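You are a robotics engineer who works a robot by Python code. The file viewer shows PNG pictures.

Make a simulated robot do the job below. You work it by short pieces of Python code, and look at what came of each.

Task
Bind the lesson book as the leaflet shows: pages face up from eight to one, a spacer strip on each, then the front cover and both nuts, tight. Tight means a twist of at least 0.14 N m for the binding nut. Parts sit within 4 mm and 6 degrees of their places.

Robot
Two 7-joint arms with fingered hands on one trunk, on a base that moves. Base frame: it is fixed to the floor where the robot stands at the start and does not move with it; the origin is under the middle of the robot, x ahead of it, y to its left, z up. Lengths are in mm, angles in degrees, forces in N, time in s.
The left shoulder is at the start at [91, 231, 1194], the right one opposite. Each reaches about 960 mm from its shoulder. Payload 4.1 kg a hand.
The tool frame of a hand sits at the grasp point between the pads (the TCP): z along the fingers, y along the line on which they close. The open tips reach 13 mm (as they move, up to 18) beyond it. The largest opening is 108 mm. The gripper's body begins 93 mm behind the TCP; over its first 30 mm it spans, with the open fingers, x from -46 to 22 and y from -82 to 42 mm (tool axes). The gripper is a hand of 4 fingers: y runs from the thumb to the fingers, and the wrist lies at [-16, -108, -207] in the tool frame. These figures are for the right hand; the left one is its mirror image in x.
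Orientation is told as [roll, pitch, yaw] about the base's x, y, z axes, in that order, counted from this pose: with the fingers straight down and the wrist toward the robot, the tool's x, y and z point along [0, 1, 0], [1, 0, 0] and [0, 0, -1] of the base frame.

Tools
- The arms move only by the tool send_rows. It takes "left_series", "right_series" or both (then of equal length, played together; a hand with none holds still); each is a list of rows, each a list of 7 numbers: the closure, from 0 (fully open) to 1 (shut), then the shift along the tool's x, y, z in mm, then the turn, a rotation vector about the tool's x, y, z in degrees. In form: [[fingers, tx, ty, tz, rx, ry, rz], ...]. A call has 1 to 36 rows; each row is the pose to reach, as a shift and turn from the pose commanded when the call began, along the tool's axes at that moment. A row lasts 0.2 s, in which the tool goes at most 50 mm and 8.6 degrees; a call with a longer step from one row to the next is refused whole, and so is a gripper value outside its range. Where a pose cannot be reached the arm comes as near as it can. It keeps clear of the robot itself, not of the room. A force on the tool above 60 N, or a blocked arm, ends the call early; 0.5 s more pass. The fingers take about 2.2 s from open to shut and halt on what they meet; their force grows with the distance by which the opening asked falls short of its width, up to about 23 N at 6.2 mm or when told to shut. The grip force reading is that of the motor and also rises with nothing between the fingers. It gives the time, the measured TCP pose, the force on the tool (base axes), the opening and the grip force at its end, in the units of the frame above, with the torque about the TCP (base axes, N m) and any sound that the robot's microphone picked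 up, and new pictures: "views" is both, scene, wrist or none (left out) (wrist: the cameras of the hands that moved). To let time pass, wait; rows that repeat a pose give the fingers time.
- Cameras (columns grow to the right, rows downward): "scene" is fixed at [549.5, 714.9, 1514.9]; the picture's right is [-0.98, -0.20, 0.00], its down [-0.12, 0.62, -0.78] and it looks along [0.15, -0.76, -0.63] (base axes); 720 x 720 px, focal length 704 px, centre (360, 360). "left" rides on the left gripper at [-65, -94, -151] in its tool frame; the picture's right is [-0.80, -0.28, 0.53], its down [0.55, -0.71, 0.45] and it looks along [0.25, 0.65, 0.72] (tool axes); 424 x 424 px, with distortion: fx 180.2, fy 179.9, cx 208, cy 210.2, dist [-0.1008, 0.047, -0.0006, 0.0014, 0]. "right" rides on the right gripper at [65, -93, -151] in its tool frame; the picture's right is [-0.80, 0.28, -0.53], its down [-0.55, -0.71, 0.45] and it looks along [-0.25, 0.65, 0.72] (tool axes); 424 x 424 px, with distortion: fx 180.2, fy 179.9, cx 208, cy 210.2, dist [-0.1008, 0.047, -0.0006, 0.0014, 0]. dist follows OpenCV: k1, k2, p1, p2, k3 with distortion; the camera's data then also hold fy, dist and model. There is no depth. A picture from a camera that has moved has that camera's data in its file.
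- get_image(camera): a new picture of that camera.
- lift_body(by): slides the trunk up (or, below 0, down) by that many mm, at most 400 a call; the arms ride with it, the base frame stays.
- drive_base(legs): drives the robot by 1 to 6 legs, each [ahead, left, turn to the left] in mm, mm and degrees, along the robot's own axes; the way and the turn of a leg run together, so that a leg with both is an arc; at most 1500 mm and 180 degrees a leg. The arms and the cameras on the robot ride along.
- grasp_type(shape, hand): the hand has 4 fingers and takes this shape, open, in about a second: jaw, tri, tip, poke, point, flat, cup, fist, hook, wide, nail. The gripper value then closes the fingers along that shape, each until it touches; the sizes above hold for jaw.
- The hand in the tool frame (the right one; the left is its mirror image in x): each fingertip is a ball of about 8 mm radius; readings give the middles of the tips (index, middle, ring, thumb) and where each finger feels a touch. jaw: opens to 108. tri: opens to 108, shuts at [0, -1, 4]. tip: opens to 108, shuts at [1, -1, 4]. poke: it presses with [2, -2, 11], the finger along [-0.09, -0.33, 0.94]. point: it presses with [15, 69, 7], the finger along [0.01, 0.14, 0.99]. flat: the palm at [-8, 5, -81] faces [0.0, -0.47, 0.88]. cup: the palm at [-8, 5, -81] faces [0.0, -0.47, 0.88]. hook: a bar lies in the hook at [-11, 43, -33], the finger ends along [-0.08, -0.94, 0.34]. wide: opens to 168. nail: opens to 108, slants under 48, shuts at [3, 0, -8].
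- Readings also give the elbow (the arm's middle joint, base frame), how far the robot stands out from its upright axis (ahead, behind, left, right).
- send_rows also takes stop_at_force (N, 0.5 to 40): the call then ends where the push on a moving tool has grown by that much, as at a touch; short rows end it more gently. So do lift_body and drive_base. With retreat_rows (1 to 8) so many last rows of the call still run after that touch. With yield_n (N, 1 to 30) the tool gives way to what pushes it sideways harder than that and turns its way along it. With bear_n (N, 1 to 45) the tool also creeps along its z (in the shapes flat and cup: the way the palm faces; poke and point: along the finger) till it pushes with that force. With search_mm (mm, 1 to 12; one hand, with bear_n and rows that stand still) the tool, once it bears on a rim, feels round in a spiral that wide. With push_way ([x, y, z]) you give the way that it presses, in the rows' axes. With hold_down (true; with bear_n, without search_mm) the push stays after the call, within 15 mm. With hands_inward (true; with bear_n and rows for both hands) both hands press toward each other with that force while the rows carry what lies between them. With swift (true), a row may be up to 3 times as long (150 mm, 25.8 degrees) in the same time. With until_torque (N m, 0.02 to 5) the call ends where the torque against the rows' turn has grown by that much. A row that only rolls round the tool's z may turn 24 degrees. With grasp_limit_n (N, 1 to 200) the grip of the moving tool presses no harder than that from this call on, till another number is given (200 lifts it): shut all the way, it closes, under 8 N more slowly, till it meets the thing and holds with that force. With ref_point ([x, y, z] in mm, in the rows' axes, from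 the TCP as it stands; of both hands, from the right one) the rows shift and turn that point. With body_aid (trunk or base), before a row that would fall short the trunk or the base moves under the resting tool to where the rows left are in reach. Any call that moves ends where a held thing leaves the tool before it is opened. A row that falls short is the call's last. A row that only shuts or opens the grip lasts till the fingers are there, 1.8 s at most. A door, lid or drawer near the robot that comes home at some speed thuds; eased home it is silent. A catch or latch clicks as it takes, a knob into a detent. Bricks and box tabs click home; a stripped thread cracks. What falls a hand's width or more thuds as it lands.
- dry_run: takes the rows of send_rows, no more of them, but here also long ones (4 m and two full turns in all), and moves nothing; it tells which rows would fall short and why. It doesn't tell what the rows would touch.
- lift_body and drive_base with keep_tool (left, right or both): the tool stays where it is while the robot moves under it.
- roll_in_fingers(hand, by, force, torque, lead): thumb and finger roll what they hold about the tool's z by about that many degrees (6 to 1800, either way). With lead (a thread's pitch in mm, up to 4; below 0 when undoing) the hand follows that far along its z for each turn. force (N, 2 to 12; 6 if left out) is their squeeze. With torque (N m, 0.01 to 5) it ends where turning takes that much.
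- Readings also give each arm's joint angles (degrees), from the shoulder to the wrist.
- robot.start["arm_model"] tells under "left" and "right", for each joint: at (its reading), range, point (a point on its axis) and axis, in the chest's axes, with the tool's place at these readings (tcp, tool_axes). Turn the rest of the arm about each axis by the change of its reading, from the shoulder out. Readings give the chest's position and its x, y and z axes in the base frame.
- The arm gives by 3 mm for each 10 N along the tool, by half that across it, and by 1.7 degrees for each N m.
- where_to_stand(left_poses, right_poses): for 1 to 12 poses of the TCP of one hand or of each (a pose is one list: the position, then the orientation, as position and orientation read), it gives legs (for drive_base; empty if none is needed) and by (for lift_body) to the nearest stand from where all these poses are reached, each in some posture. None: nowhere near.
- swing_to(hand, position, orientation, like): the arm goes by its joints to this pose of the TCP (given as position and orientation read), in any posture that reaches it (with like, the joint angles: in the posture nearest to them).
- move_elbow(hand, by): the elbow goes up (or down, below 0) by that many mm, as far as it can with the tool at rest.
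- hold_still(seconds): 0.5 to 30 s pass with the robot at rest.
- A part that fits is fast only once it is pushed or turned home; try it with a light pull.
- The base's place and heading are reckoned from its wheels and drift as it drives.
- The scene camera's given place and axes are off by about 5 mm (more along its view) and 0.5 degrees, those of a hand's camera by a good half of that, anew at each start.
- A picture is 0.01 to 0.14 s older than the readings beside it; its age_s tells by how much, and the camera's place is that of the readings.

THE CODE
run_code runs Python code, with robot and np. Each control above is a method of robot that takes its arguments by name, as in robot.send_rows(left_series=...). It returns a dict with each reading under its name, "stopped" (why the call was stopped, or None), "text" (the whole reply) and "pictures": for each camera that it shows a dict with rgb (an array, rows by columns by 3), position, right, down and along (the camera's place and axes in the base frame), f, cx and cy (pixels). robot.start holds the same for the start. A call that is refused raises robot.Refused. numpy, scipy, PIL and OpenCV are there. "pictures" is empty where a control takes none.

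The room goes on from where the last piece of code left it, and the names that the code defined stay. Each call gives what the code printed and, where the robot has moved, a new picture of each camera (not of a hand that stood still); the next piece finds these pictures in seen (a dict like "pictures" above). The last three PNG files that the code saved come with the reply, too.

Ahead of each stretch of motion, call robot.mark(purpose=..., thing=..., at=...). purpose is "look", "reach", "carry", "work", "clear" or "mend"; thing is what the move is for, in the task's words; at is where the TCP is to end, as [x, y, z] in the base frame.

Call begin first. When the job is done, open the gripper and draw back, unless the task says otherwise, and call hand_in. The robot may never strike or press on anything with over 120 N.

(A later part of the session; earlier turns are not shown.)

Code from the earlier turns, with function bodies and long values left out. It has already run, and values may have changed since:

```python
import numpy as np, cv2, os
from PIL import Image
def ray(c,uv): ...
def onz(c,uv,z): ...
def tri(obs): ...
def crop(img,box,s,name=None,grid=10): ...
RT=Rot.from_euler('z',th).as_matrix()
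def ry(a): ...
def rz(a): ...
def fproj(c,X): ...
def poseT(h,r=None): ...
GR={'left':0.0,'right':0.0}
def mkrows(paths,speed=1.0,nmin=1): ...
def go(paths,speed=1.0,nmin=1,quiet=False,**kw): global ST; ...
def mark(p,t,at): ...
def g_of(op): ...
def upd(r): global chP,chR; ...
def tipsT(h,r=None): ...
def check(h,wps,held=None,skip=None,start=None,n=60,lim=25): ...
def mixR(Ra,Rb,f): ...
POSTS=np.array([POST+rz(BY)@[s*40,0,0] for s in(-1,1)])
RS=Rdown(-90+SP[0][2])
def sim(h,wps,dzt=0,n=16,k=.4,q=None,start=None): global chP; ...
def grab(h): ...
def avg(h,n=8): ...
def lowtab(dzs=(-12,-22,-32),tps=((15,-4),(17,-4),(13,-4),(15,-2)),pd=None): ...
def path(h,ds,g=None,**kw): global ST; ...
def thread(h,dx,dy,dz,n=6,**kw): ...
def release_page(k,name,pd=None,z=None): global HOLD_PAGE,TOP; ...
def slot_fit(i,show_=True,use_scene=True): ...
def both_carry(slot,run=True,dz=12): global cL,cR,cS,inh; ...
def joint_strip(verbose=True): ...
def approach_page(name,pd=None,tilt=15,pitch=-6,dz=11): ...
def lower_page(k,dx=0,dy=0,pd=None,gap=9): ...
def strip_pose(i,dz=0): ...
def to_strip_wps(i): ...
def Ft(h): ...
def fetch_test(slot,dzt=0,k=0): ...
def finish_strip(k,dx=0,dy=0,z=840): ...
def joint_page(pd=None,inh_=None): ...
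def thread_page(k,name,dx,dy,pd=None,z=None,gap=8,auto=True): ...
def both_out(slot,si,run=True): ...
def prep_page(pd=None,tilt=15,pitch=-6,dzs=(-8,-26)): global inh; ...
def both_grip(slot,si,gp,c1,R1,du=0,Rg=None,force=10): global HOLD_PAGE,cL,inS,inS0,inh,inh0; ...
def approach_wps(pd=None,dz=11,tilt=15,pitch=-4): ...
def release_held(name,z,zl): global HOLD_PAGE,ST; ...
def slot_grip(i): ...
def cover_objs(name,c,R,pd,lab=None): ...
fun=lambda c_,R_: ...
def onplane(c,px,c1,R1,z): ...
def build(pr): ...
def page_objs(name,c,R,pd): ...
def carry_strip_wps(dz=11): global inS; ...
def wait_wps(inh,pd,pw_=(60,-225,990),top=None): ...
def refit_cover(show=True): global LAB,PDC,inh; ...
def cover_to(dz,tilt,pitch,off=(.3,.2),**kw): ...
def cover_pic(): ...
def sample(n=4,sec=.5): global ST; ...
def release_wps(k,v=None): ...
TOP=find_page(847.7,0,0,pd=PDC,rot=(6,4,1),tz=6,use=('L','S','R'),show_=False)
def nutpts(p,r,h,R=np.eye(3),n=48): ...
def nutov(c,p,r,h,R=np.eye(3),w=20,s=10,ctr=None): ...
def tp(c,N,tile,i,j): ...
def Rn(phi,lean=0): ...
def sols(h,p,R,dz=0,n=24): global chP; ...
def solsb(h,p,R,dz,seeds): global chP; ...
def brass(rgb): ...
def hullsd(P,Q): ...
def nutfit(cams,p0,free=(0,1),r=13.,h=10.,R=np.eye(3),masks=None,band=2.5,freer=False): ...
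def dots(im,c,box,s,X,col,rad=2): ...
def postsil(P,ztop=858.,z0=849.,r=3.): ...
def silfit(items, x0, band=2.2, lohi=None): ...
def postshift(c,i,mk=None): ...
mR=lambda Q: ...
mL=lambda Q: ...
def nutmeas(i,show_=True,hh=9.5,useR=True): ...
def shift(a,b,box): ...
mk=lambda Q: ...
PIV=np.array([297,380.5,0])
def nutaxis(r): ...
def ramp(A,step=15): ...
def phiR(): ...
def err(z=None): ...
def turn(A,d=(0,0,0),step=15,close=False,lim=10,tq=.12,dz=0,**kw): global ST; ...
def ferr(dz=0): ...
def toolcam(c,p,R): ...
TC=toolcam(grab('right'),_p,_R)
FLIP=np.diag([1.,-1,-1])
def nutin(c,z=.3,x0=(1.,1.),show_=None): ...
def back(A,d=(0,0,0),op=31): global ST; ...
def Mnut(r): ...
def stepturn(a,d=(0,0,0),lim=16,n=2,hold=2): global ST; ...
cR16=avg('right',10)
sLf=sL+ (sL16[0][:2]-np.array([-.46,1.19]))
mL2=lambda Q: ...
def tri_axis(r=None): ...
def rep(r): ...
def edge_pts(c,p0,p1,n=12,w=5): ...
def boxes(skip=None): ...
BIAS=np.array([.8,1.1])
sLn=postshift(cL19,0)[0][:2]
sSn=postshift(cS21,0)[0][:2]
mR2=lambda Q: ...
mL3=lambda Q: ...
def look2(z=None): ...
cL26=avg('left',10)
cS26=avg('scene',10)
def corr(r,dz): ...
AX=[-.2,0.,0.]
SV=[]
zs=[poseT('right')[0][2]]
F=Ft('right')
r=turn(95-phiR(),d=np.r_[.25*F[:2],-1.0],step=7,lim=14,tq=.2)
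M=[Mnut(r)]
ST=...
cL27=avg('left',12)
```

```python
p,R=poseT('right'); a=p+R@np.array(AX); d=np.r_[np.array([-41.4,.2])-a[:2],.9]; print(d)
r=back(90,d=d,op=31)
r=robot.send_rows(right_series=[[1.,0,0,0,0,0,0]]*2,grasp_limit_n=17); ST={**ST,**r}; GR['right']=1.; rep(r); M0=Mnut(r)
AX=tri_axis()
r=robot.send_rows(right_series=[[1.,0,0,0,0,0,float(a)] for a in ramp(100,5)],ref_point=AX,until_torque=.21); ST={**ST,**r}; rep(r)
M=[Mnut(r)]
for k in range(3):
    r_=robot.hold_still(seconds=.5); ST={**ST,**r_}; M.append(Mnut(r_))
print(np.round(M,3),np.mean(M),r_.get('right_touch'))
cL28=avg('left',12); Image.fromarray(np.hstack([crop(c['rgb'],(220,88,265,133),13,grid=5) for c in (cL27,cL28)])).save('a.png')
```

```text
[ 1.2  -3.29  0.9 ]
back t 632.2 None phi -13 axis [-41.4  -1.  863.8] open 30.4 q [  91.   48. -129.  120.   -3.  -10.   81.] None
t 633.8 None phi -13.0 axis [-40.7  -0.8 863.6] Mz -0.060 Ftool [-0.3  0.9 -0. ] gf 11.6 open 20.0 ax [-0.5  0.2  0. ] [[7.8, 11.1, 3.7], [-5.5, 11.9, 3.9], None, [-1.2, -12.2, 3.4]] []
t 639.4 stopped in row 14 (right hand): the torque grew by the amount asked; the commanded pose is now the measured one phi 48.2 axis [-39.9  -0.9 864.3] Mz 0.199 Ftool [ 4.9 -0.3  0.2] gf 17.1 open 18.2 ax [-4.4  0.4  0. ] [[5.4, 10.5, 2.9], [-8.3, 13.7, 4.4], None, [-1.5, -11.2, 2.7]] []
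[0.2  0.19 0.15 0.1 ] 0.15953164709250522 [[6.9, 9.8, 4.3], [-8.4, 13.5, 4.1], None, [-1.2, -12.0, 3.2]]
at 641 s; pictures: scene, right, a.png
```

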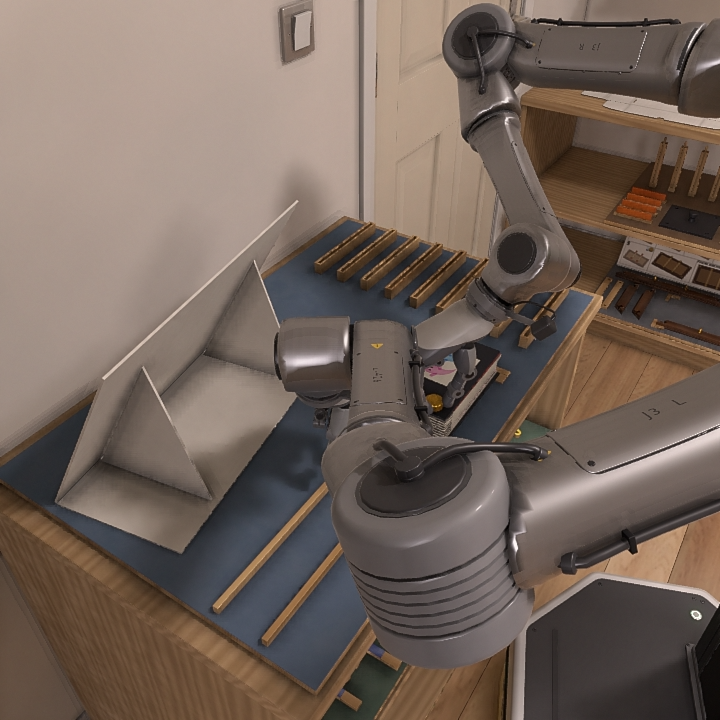

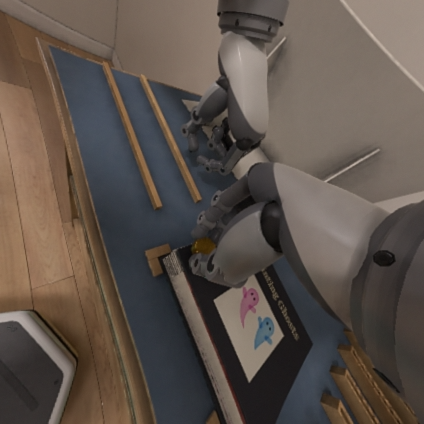

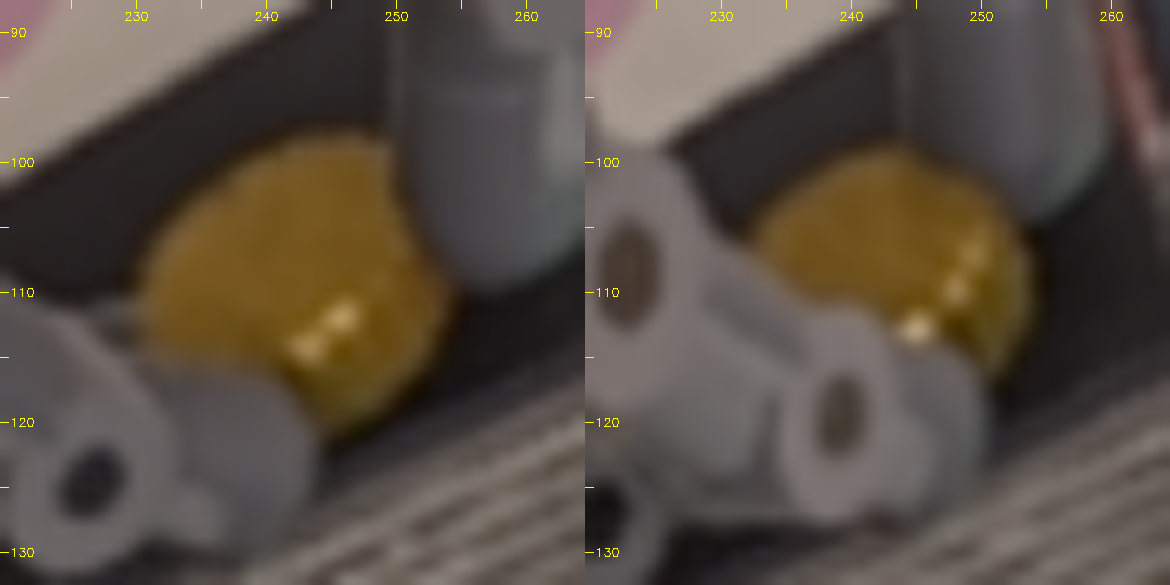

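```python
p,R=poseT('right'); xa=np.array(tri_axis()); print(xa); d=R@np.r_[(xa[:2]-[.6,0])*.85,0]; d[2]=-.4; print(d); AX=[.5,0.,0.]
r=back(20,d=d,op=31)
cc={**TC,'rgb':avg('right',8)['rgb']}; p,R=poseT('right')
xt,e=silfit([(cc,lambda x:fproj(cc,np.vstack(nutpts(np.array([x[0],x[1],p[2]-851]),12.3,10,FLIP))),lambda Q:(Q[:,1]<251)&(Q[:,0]<211))],[1,1]); xt=xt-BIAS; print('nut in tool',xt,e)
s=np.clip(xt-[.6,0],-2,2)*.7
r=robot.send_rows(right_series=[[g_of(29),float(s[0]),float(s[1]),0,0,0,0]]+[[1.,float(s[0]),float(s[1]),0,0,0,0]]*2,grasp_limit_n=20); ST={**ST,**r}; GR['right']=1.; rep(r)
```

```text
[-3.7   0.78  0.  ]
[ 2.93 -2.29 -0.4 ]
back t 644.0 None phi 28 axis [-38.9  -2.  863.3] open 30.4 q [  84.   46. -123.  132.    4.  -52.  105.] None
nut in tool [ 0.94 -0.57] 0.117
t 645.5 None phi 28.2 axis [-39.1  -1.  863.7] Mz 0.090 Ftool [-0.2 -1.5 -0.2] gf 18.6 open 17.2 ax [0.8 1.2 0. ] [[6.0, 13.0, 4.4], [-7.1, 11.2, 4.5], None, [-0.2, -11.7, 2.8]] []
at 646 s; pictures: scene, right
```

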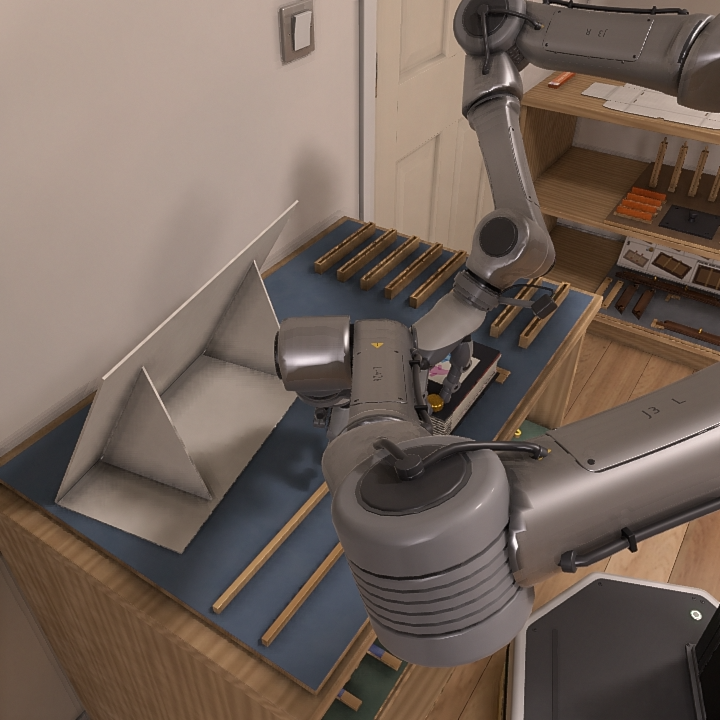

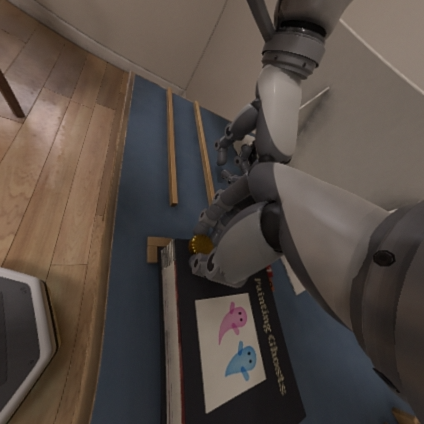

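```python
AX=[.8,.6,0.]
r=robot.send_rows(right_series=[[1.,0,0,0,0,0,float(a)] for a in ramp(40,4.5)],ref_point=AX,until_torque=.3); ST={**ST,**r}; rep(r)
M=[Mnut(r)]
for k in range(4):
    r_=robot.hold_still(seconds=.5); ST={**ST,**r_}; M.append(Mnut(r_))
print(np.round(M,3),np.mean(M),r_.get('right_touch'))
cL29=avg('left',12); Image.fromarray(np.hstack([crop(c['rgb'],(220,88,265,133),13,grid=5) for c in (cL28,cL29)])).save('a.png')
```

```text
t 648.6 None phi 68.4 axis [-39.8  -0.9 863.6] Mz 0.130 Ftool [-4.7 -3.7 -0.6] gf 19.7 open 15.8 ax [2.6 0.8 0. ] [[9.0, 11.8, 4.0], [-6.1, 7.6, 3.5], None, [0.7, -11.3, 3.1]] []
[0.13 0.12 0.14 0.13 0.16] 0.1366482739881785 [[8.2, 12.5, 3.9], [-6.5, 8.2, 2.8], None, [1.2, -11.8, 3.5]]
at 651 s; pictures: scene, right, a.png
```

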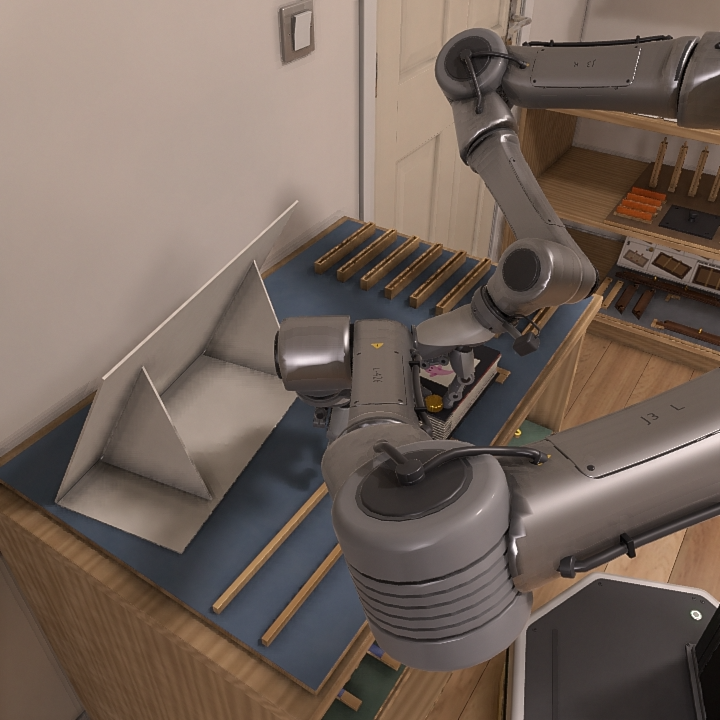

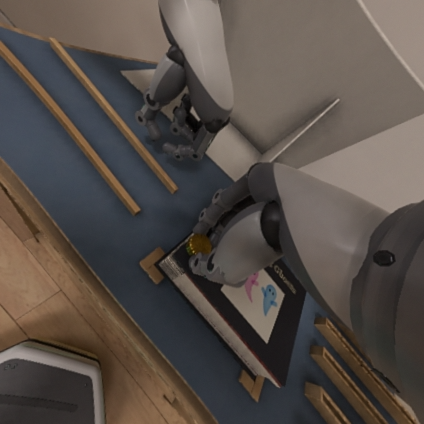

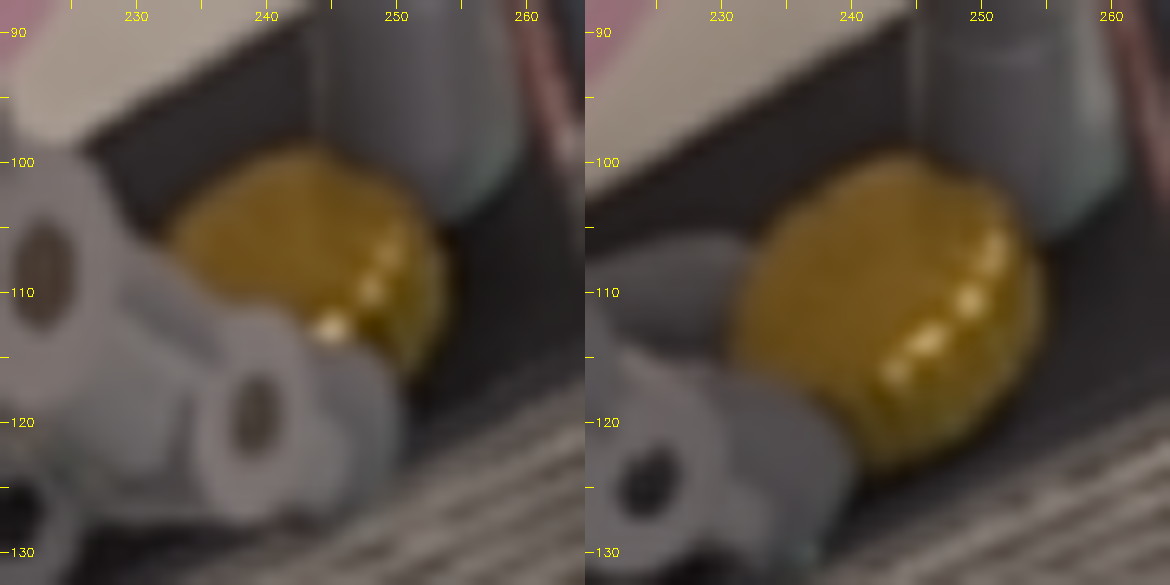

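```python
A0=[avg('left',30),avg('scene',24),avg('right',24)]
r=robot.send_rows(right_series=[[1.,.3*k,0,0,0,0,2.*k] for k in (1,2,3)],ref_point=AX); ST={**ST,**r}; rep(r)
A1=[avg('left',30),avg('scene',24),avg('right',24)]
def enh(c,box,s):
    im=crop(c['rgb'],box,s,grid=5).astype(float); return np.clip((im-30)*1.9,0,255).astype(np.uint8)
Image.fromarray(np.vstack([np.hstack([enh(A[0],(226,94,260,128),17),enh(A[1],(417,386,451,420),17),enh(A[2],(183,226,217,260),17)]) for A in (A0,A1)])).save('a.png')
```

```text
t 651.8 None phi 73.9 axis [-40.1  -0.6 863.5] Mz 0.214 Ftool [-7.6 -0.8 -0.1] gf 20.2 open 16.3 ax [2.8 0.7 0. ] [[7.7, 11.8, 4.4], [-6.2, 8.9, 3.0], None, [2.1, -12.4, 3.0]] []
at 652 s; pictures: scene, right, a.png
```

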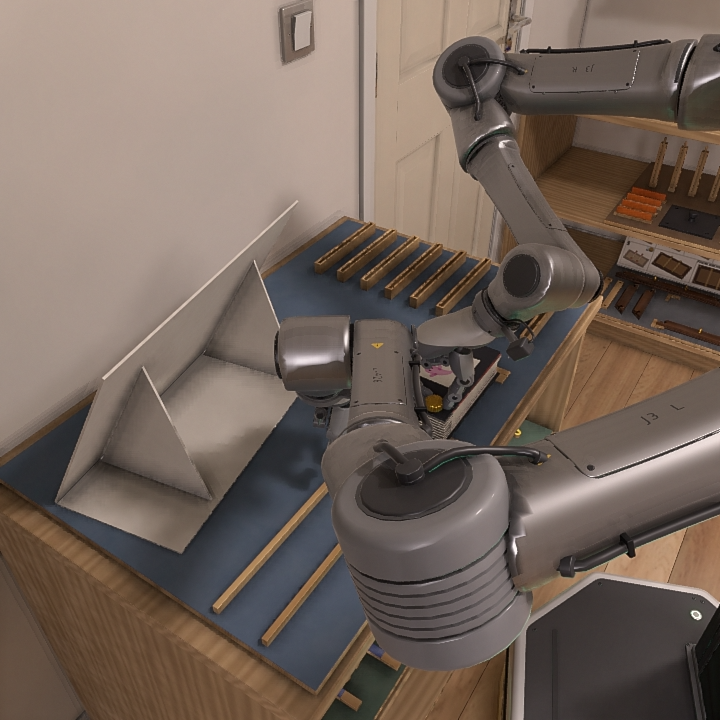

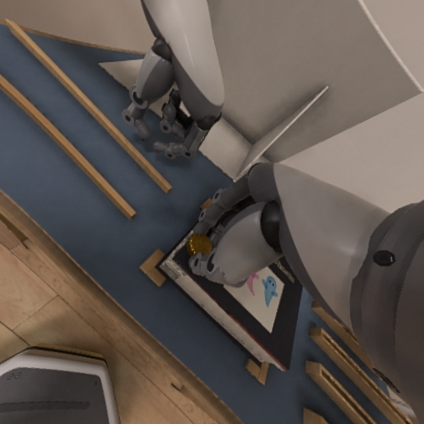

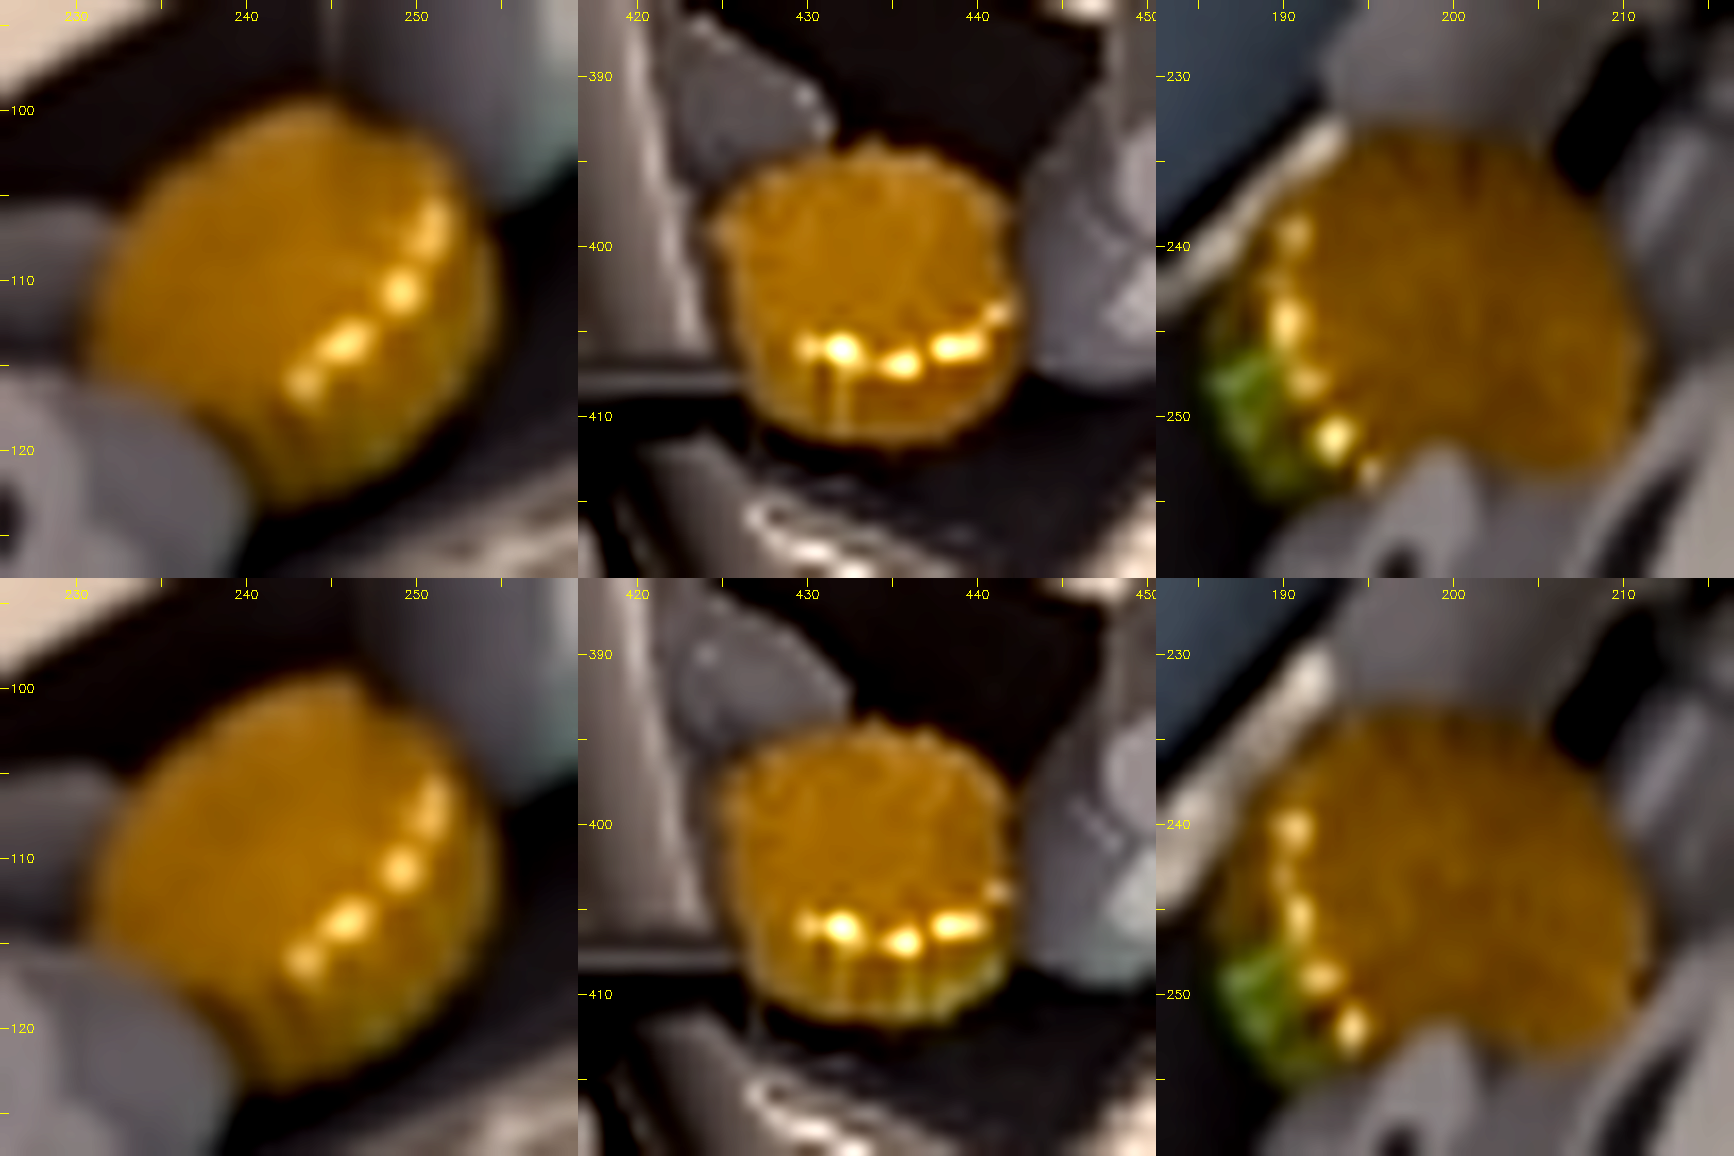

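```python
AX=tri_axis(); M=[]
for k in range(5):
    r_=robot.hold_still(seconds=.5); ST={**ST,**r_}; M.append(Mnut(r_))
print(np.round(M,3),np.mean(M),poseT('right')[1].T@RT.T@np.array(r_['right_mean force']),r_.get('right_touch'))
```

```text
[0.2  0.21 0.24 0.2  0.23] 0.2160157444222984 [-7.72 -2.03 -0.41] [[8.7, 11.2, 3.6], [-6.5, 9.0, 3.4], None, [2.5, -12.4, 3.1]]
at 654 s; pictures: scene
```

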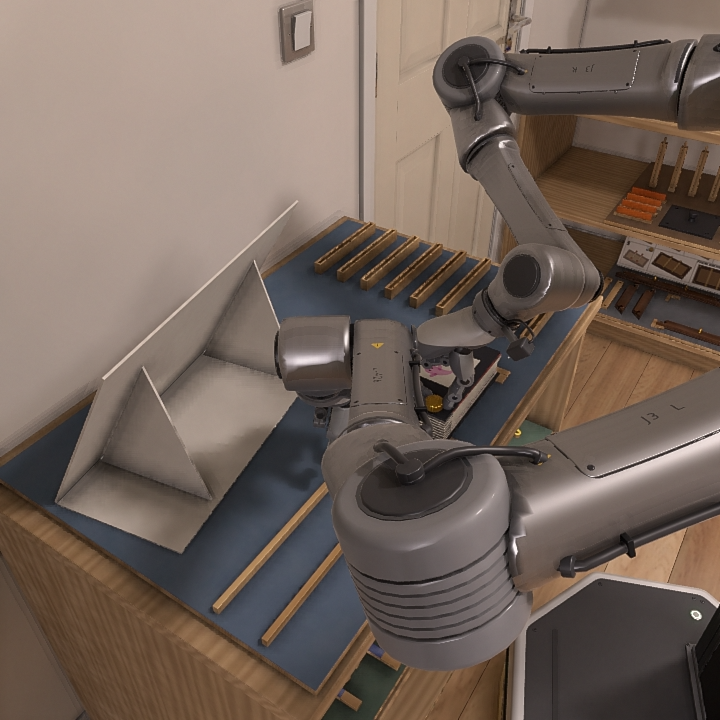

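```python
cR30=avg('right',10); cS30=avg('scene',10)
Image.fromarray(np.hstack([crop(cR30['rgb'],(150,60,350,220),5,grid=20),crop(cR16['rgb'],(220,60,420,220),5,grid=20)])).save('a.png')
def onplane(c,px,P,n):
    d=ray(c,np.array(px,float)); return c['position']+d*((P-c['position'])@n)/(d@n)
for nm,ang,pts in (('old',1.55,dict(Lfront=(205,517.5),Lback=(106.5,463.5),Ltop=(140,379.5),Rback=(227,364),Rtop=(276,275.5))),('new',10.2,dict(Lfront=(211.5,499),Lback=(101,459),Ltop=(142.5,366),Rback=(202.5,354),Rtop=(254.5,260.5)))):
    n=rz(ang)@[0,1,0]; Lf=onz(cS30,np.array(pts['Lfront'],float),806); Lb=onz(cS30,np.array(pts['Lback'],float),806); Rb=onz(cS30,np.array(pts['Rback'],float),806)
    print(nm,'Lf',Lf,'Lb',Lb,'Lt',onplane(cS30,pts['Ltop'],Lb,n),'Rb',Rb,'Rt',onplane(cS30,pts['Rtop'],Rb,n),'Rf',Rb+Lf-Lb)
```

```text
old Lf [119.28 293.24 806.  ] Lb [293.32 299.73 806.  ] Lt [ 175.4   296.54 1010.19] Rb [300.09  49.81 806.  ] Rt [ 184.37   46.68 1010.2 ] Rf [126.05  43.33 806.  ]
new Lf [132.82 266.72 806.  ] Lb [306.   298.27 806.  ] Lt [ 191.89  277.74 1008.97] Rb [350.12  52.59 806.  ] Rt [ 234.37   31.76 1009.15] Rf [176.94  21.04 806.  ]
at 654 s; pictures: a.png
```

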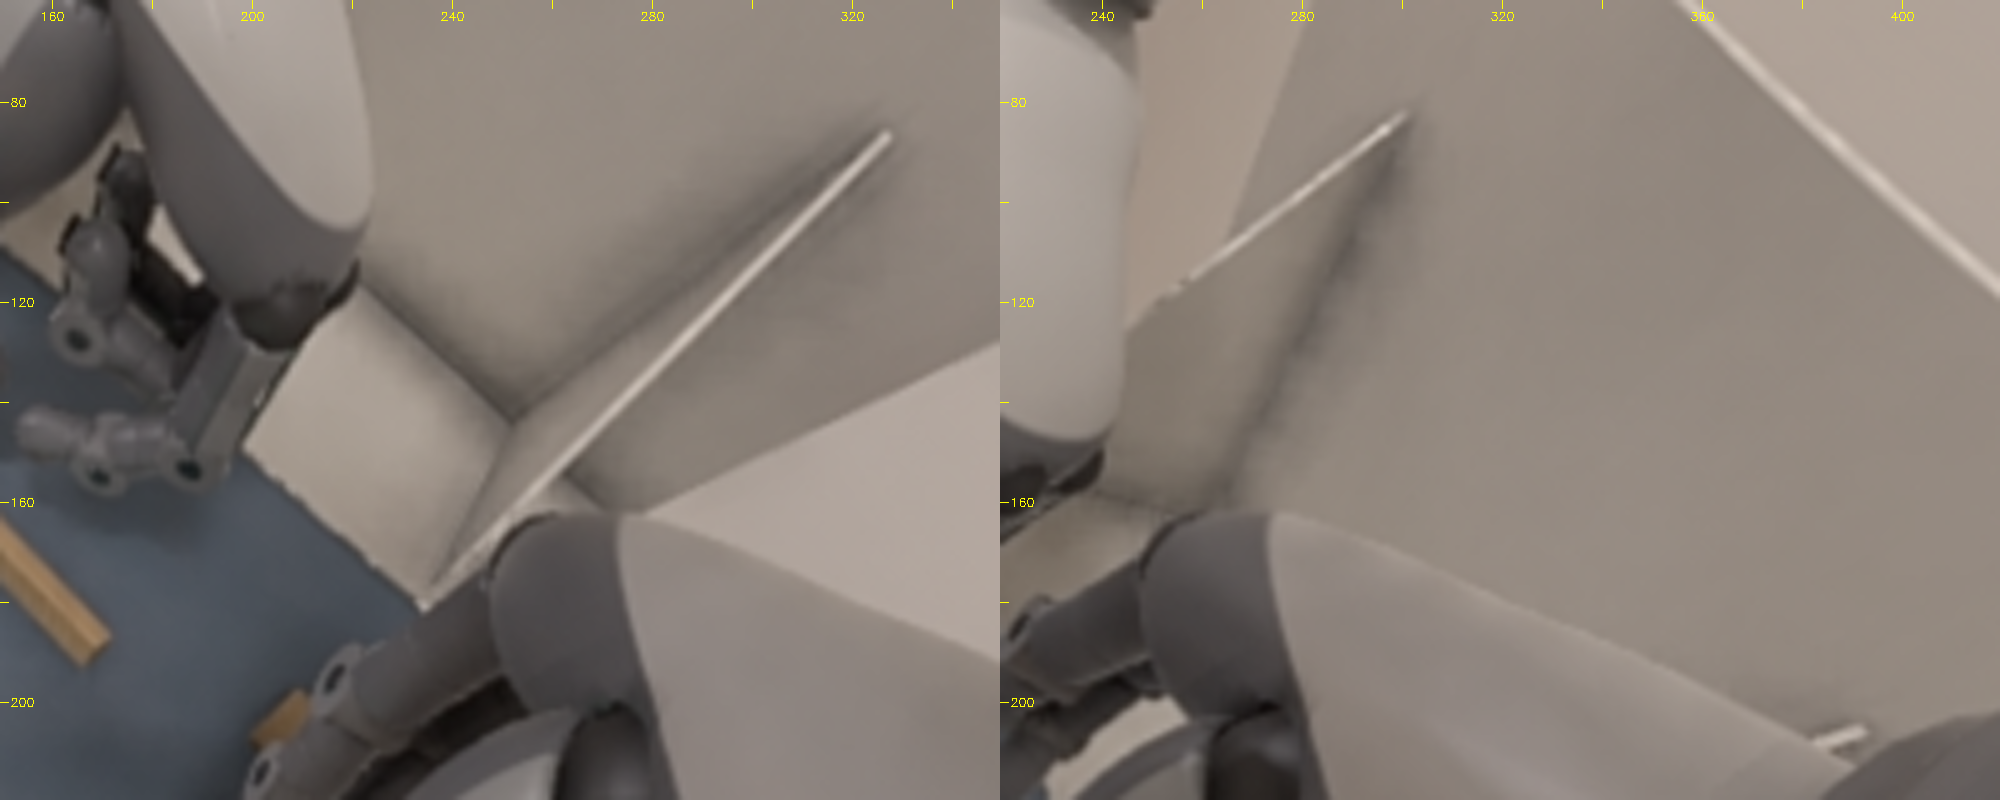

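```python
print(onz(cR30,np.array([234.3,181.]),806),tri([(cR30,np.array([327.5,86.5])),(cS30,np.array([254.5,260.5]))]))
FA=10.2; Rfin=rz(FA)@ry(-52)@RS; print(Rfin)
tipP=np.array([202.5,25.2,848.]); tF=tipP+8*Rfin[:,2]+2*Rfin[:,0]; pre=tF-42*Rfin[:,2]; print(tF,pre)
gL=float(g_of(36)); pl,Rl=poseT('left')
wL=[([95,95,880],mixR(Rl,Rfin,.55),gL),(pre,Rfin,gL)]
p,R=poseT('right'); g40=float(g_of(40)); Rr_=Rn(50)
wR=[(p+[0,0,24],R,g40),([-25,-90,925],mixR(R,Rr_,.5),g40),([10,-215,960],Rr_,g40)]
Qb=rz(-8.65); endP=PIV+Qb@(tF-PIV); endP[2]=tF[2]; print('end',endP)
check('left',wL+[(tF,Rfin,gL)],lim=30); sim('left',wL+[(tF,Rfin,gL),(endP,Qb@Rfin,gL)],n=6); check('right',wR); sim('right',wR,n=3)
print(robot.dry_run(**mkrows({'left':wL+[(tF,Rfin,gL),(endP,Qb@Rfin,gL)],'right':wR}))['text'][:300])
```

```text
[166.33  17.57 806.  ] (array([ 235.87,   29.95, 1008.13]), [array([-0.3,  0.1]), array([ 0.1, -0.2])])
[[ 0.6   0.19  0.78]
 [ 0.14 -0.98  0.14]
 [ 0.79  0.02 -0.62]]
[209.91  26.59 844.65] [177.33  20.73 870.51]
end [157.67  43.71 844.65]
clear: {('hand', 'table'): (23.9, np.float64(1.0), 0), ('hand', 'fin'): (-11.2, np.float64(1.0), 1)}
[ 42. 130. 862.] [ 67.  47. -85. 112.  67. -43. -12.] 0.0 32 {}
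[ 73. 110. 877.] [ 64.  45. -83. 112.  51. -40. -10.] 0.0 32 {}
[110.  80. 880.] [ 59.  40. -80. 109.  35. -38.  -9.] 0.0 35 {}
[154.  30. 875.] [ 53.  30. -77. 100.  19. -34. -11.] 0.0 44 {}
[207.  25. 848.] [ 52.  24. -76.  86.  14. -23. -15.] 0.0 47 {}
[158.  44. 845.] [ 53.  33. -82.  94.  18. -16. -18.] 0.0 50 {}
clear: {('hand', 'stack'): (0.5, np.float64(0.0), 0), ('hand', 'postN'): (-6.1, np.float64(0.0), 0)}
[-40.  -3. 874.] [  76.   37. -110.  137.   26.  -93.  134.] 0.0 7 {}
[-28. -75. 920.] [  78.   54. -113.  144.   17.  -84.  121.] 37.7 0 {}
[  10. -215.  960.] [  82.   92. -124.  144.    7.  -48.   93.] 76.1 0 {}
right hand would fall short: row 8, 9, 10, 11 (row 8: the arm would meet the robot's body; short by 24.0 mm and 2.0 degrees; another posture of the arm reaches the last pose; with body_aid the robot looks for a place from which the rows are in reach)
left fingertips at the last pose, as now bent (ba
at 654 s; pictures: scene
```

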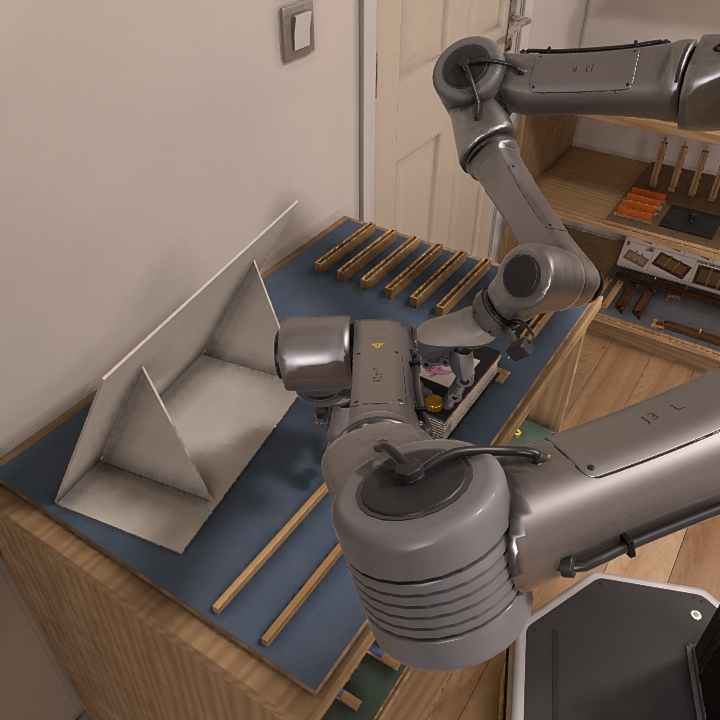

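```python
Rr_=Rn(0)
wR=[(p+[0,0,24],R,g40),([5,-100,915],mixR(R,Rr_,.55),.5),([85,-255,935],Rr_,.4)]
d_=robot.dry_run(**mkrows({'left':wL,'right':wR},speed=.8))['text']; print(d_[:200]); check('right',wR)
assert d_.startswith('every')
mark('clear','binding nut 2',[85,-255,935])
r=robot.send_rows(right_series=[[g40,0,0,0,0,0,0]],grasp_limit_n=10); ST={**ST,**r}; GR['right']=g40; print(r.get('right_touch'),r['right_opening'],Ft('right'))
p,R=poseT('right'); wR[0]=(p+[0,0,24],R,g40)
r=go({'right':wR},speed=.8); upd(r)
cL31=avg('left',16); cR31=avg('right',12); cS31=avg('scene',10)
Image.fromarray(crop(cL31['rgb'],(150,30,310,195),7,grid=10)).save('a.png')
Image.fromarray(np.hstack([crop(cS31['rgb'],(400,305,530,445),6,grid=20),cv2.resize(cR31['rgb'],(840,840),interpolation=cv2.INTER_CUBIC)])).save('b.png')
```

```text
every row is in reach
left fingertips at the last pose, as now bent (base frame): [[799.0, -76.0, 873.0], [775.0, -55.0, 909.0], [780.0, -51.0, 929.0], [802.0, -52.0, 874.0]]
right fingertips at the l
clear: {('hand', 'stack'): (0.5, np.float64(0.0), 0), ('hand', 'postN'): (-6.1, np.float64(0.0), 0)}
None 41.0 [0.21 0.3  0.5 ]
t 661.2 stopped: None
right T [  76.53 -255.66  934.6 ] ori [0.0, -0.7, 67.4] F [0.8, 0.1, 0.2] M [0.01, 0.0, 0.01] open 63.0 gf 0.1 q [103.0, 89.8, -130.9, 130.7, 111.8, -16.5, -36.7]
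at 661 s; pictures: scene, right, a.png, b.png
```

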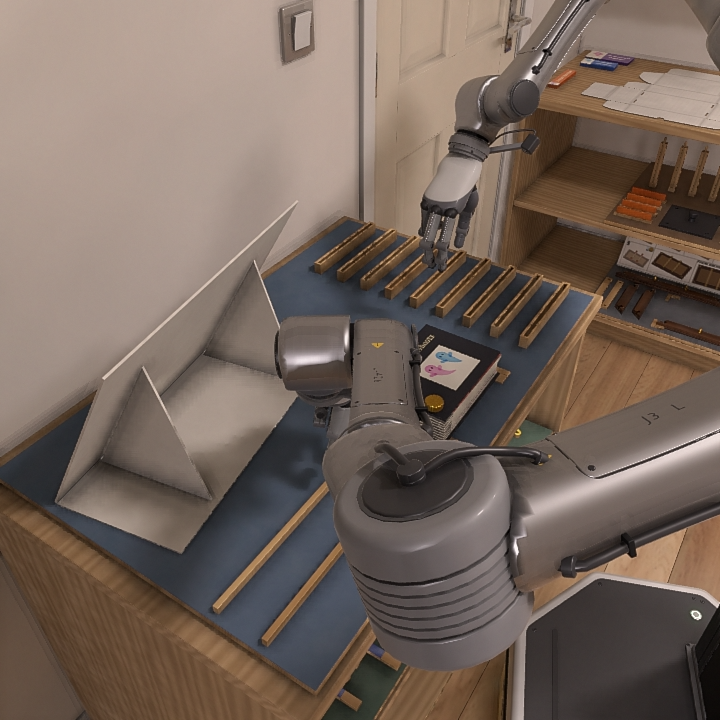

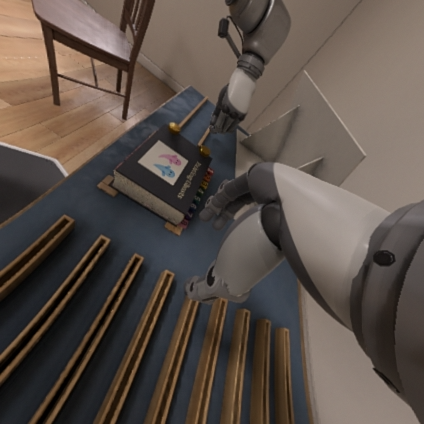

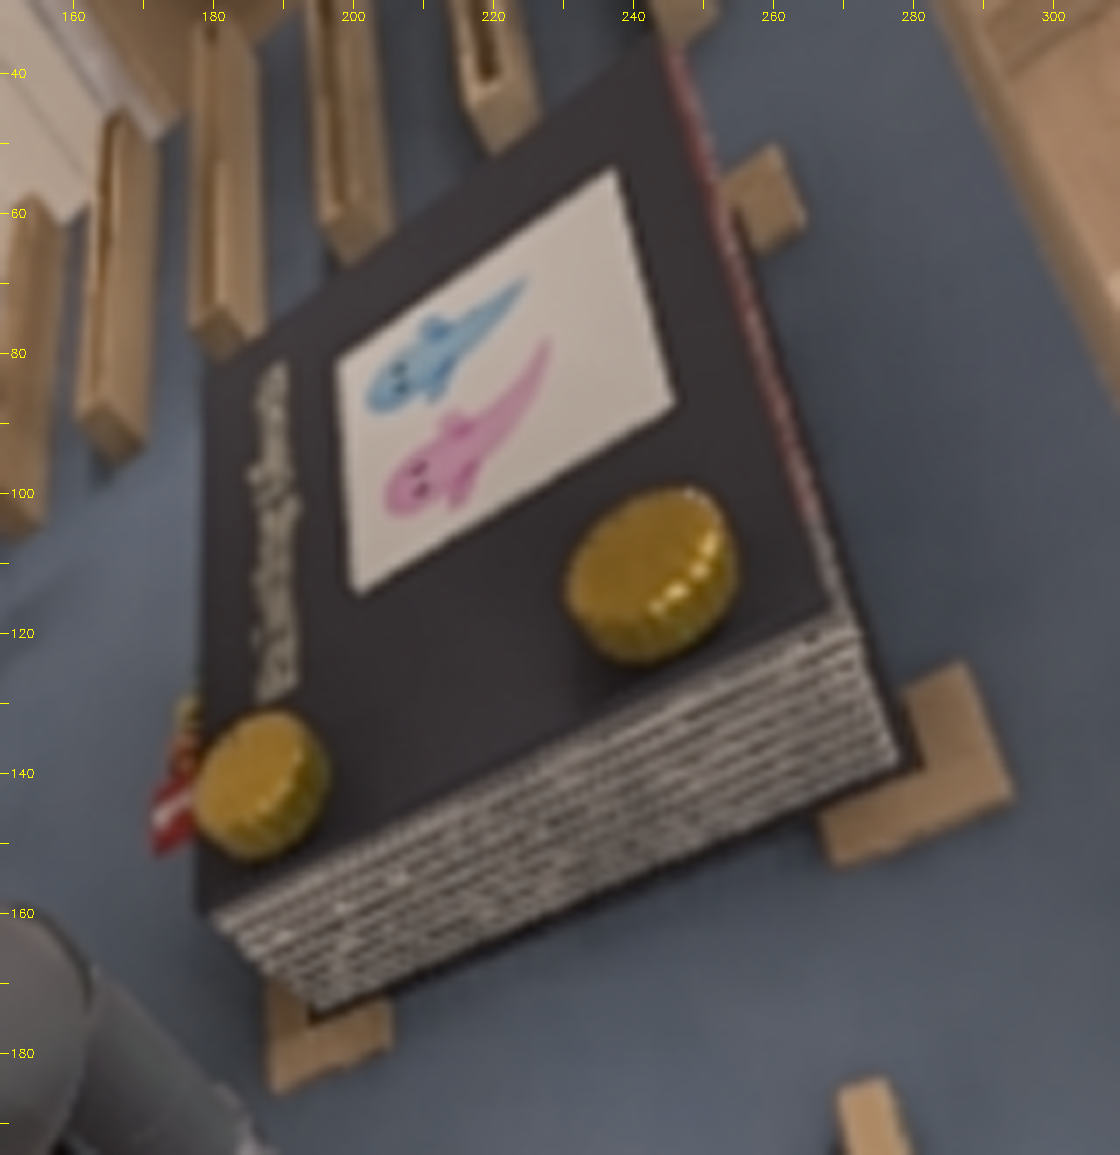

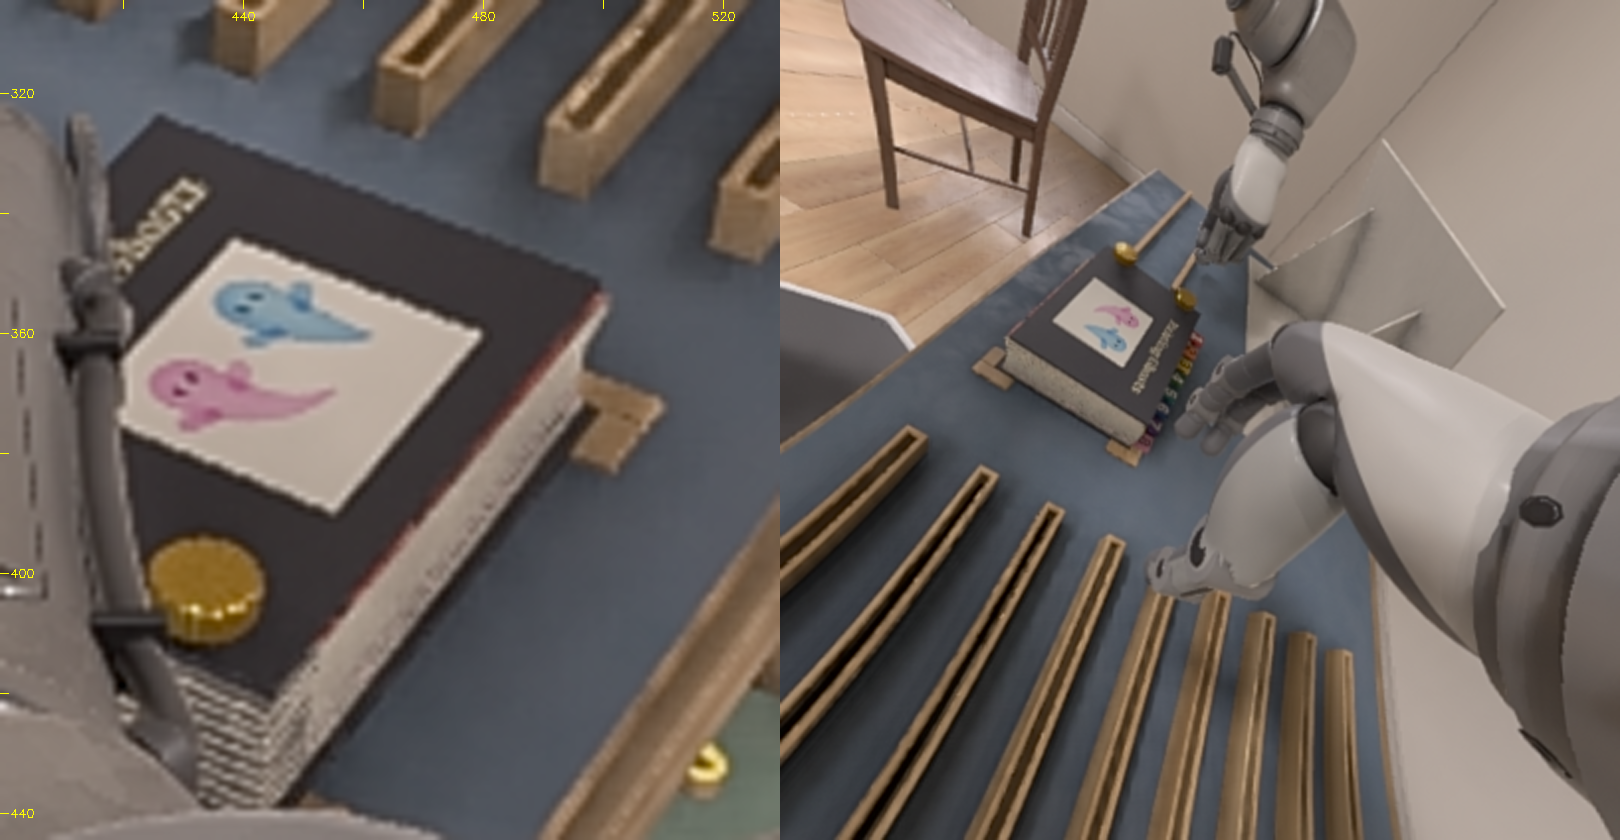

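```python
ims=[]
for i in (0,1):
    row=[]
    for c,sft in ((cL31,sLn if i==0 else sLf),(cR31,np.zeros(2)),(cS31,sSn)):
        pn=np.r_[POSTS[i][:2],851.]; xx,yy=np.round(fproj(c,pn[None]+[0,0,4])[0]).astype(int); box=np.array([xx-17,yy-17,xx+17,yy+17]); im=crop(c['rgb'],box,16,grid=5); b2=box-np.r_[sft,0,0]
        lo,hi=nutpts(pn,12.3,10.3,n=24); dots(im,c,b2,16,lo,(255,0,0)); dots(im,c,b2,16,hi,(0,255,0)); row.append(im)
    ims.append(np.hstack(row))
Image.fromarray(np.vstack(ims)).save('a.png')
print(TOP if not hasattr(TOP,'shape') or TOP.size<20 else 'x')
```

```text
(z0, tilt=0, pitch=0, pd=None, rot=(8, 8, 1), tz=15, use=('R', 'L', 'S'), show_=True, masks=None)
(array([ -0.44, -79.25, 845.45]), array([[ 0.01,  1.  ,  0.  ],
       [-1.  ,  0.01,  0.  ],
       [ 0.  , -0.  ,  1.  ]]))
at 661 s; pictures: a.png
```

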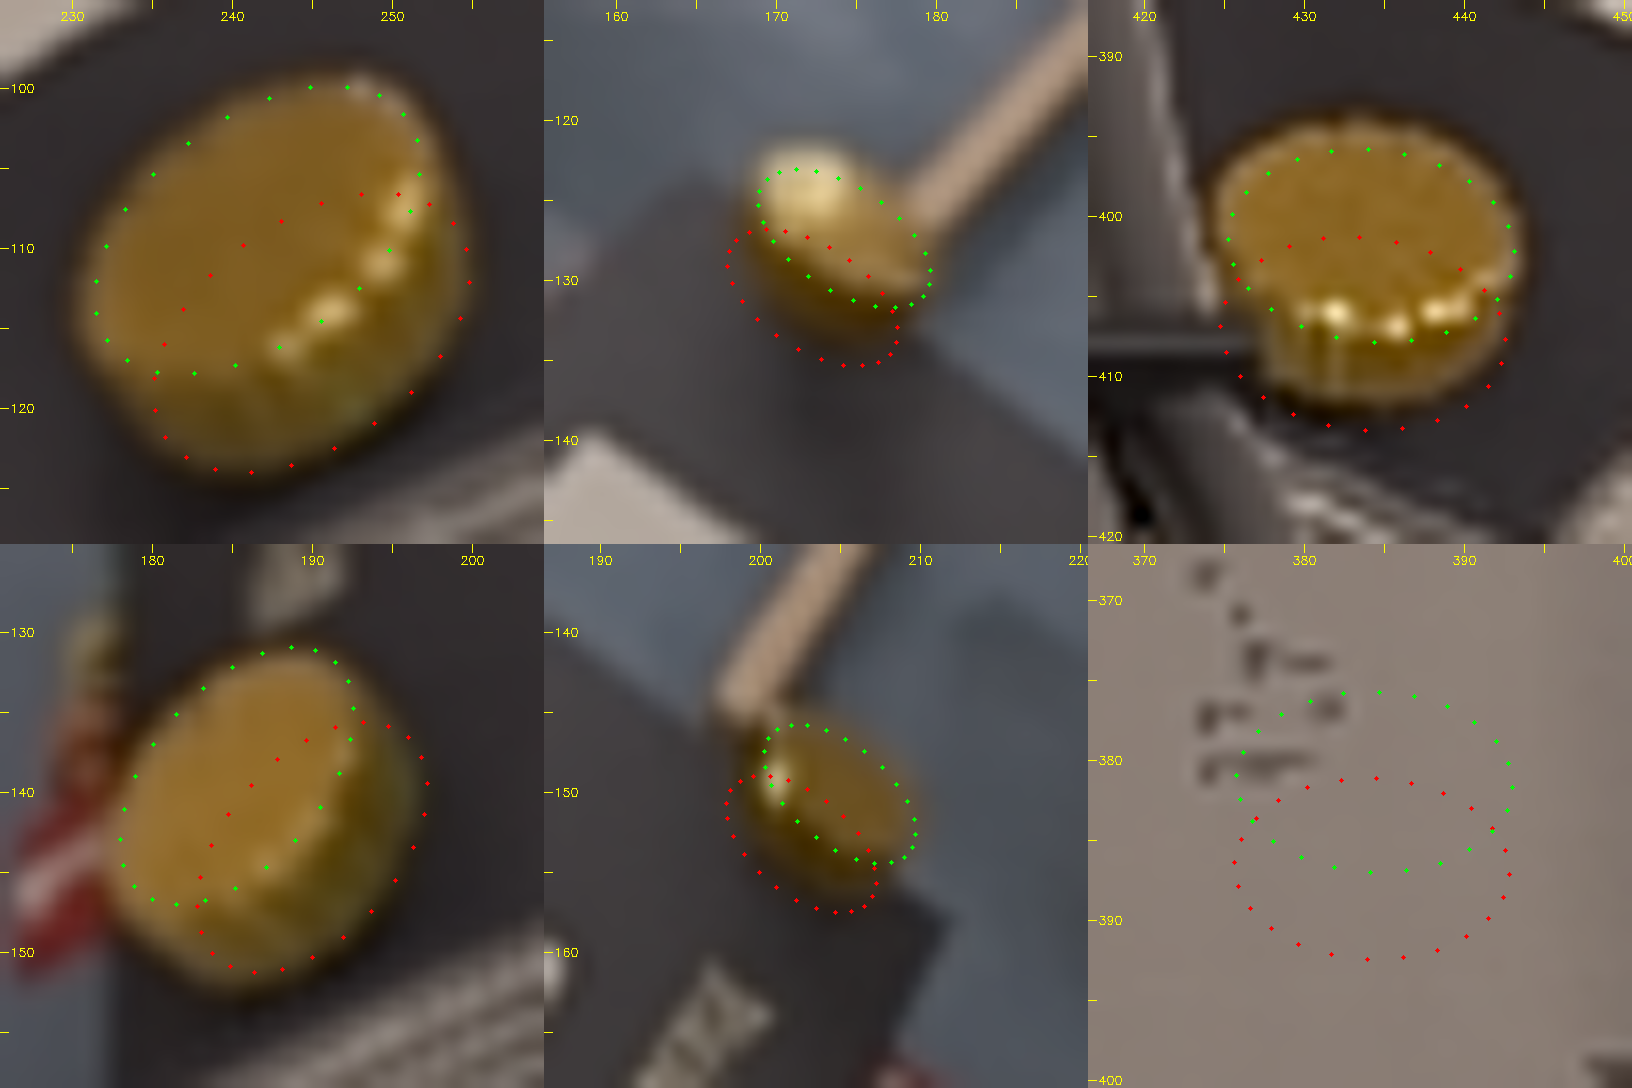

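```python
pl,Rl=poseT('left'); wL=[([95,95,880],mixR(Rl,Rfin,.55),gL),(pre,Rfin,gL)]
mark('mend','leaflet stand',tF)
r=go({'left':wL},speed=.7,grasp_limit_n=8); upd(r); print(r['left_fingertips'],r.get('left_touch'))
cL32=avg('left',10); cR32=avg('right',8)
im=cv2.resize(cL32['rgb'],None,fx=2.5,fy=2.5,interpolation=cv2.INTER_CUBIC); E0,E1=np.array([177,20.5,806.]),np.array([235,30.7,1008.5])
dots(im,cL32,np.zeros(4),2.5,[E0+(E1-E0)*f for f in np.linspace(0,1,14)],(255,0,0),2); dots(im,cL32,np.zeros(4),2.5,tipsT('left')[[0,3]],(0,255,255),3); Image.fromarray(im).save('a.png')
```

```text
t 664.5 stopped: None
left T [177.11  18.33 869.9 ] ori [52.1, -1.1, -100.4] F [1.1, -0.2, -0.1] M [-0.02, 0.0, 0.0] open 35.9 gf 0.1 q [51.2, 27.5, -75.1, 96.1, 12.7, -30.0, -13.3]
[[-0.5, 26.3, -7.8], [9.4, -3.7, -50.6], [26.5, -8.4, -60.7], [0.5, -26.4, -9.1]] None
at 665 s; pictures: scene, left, a.png
```

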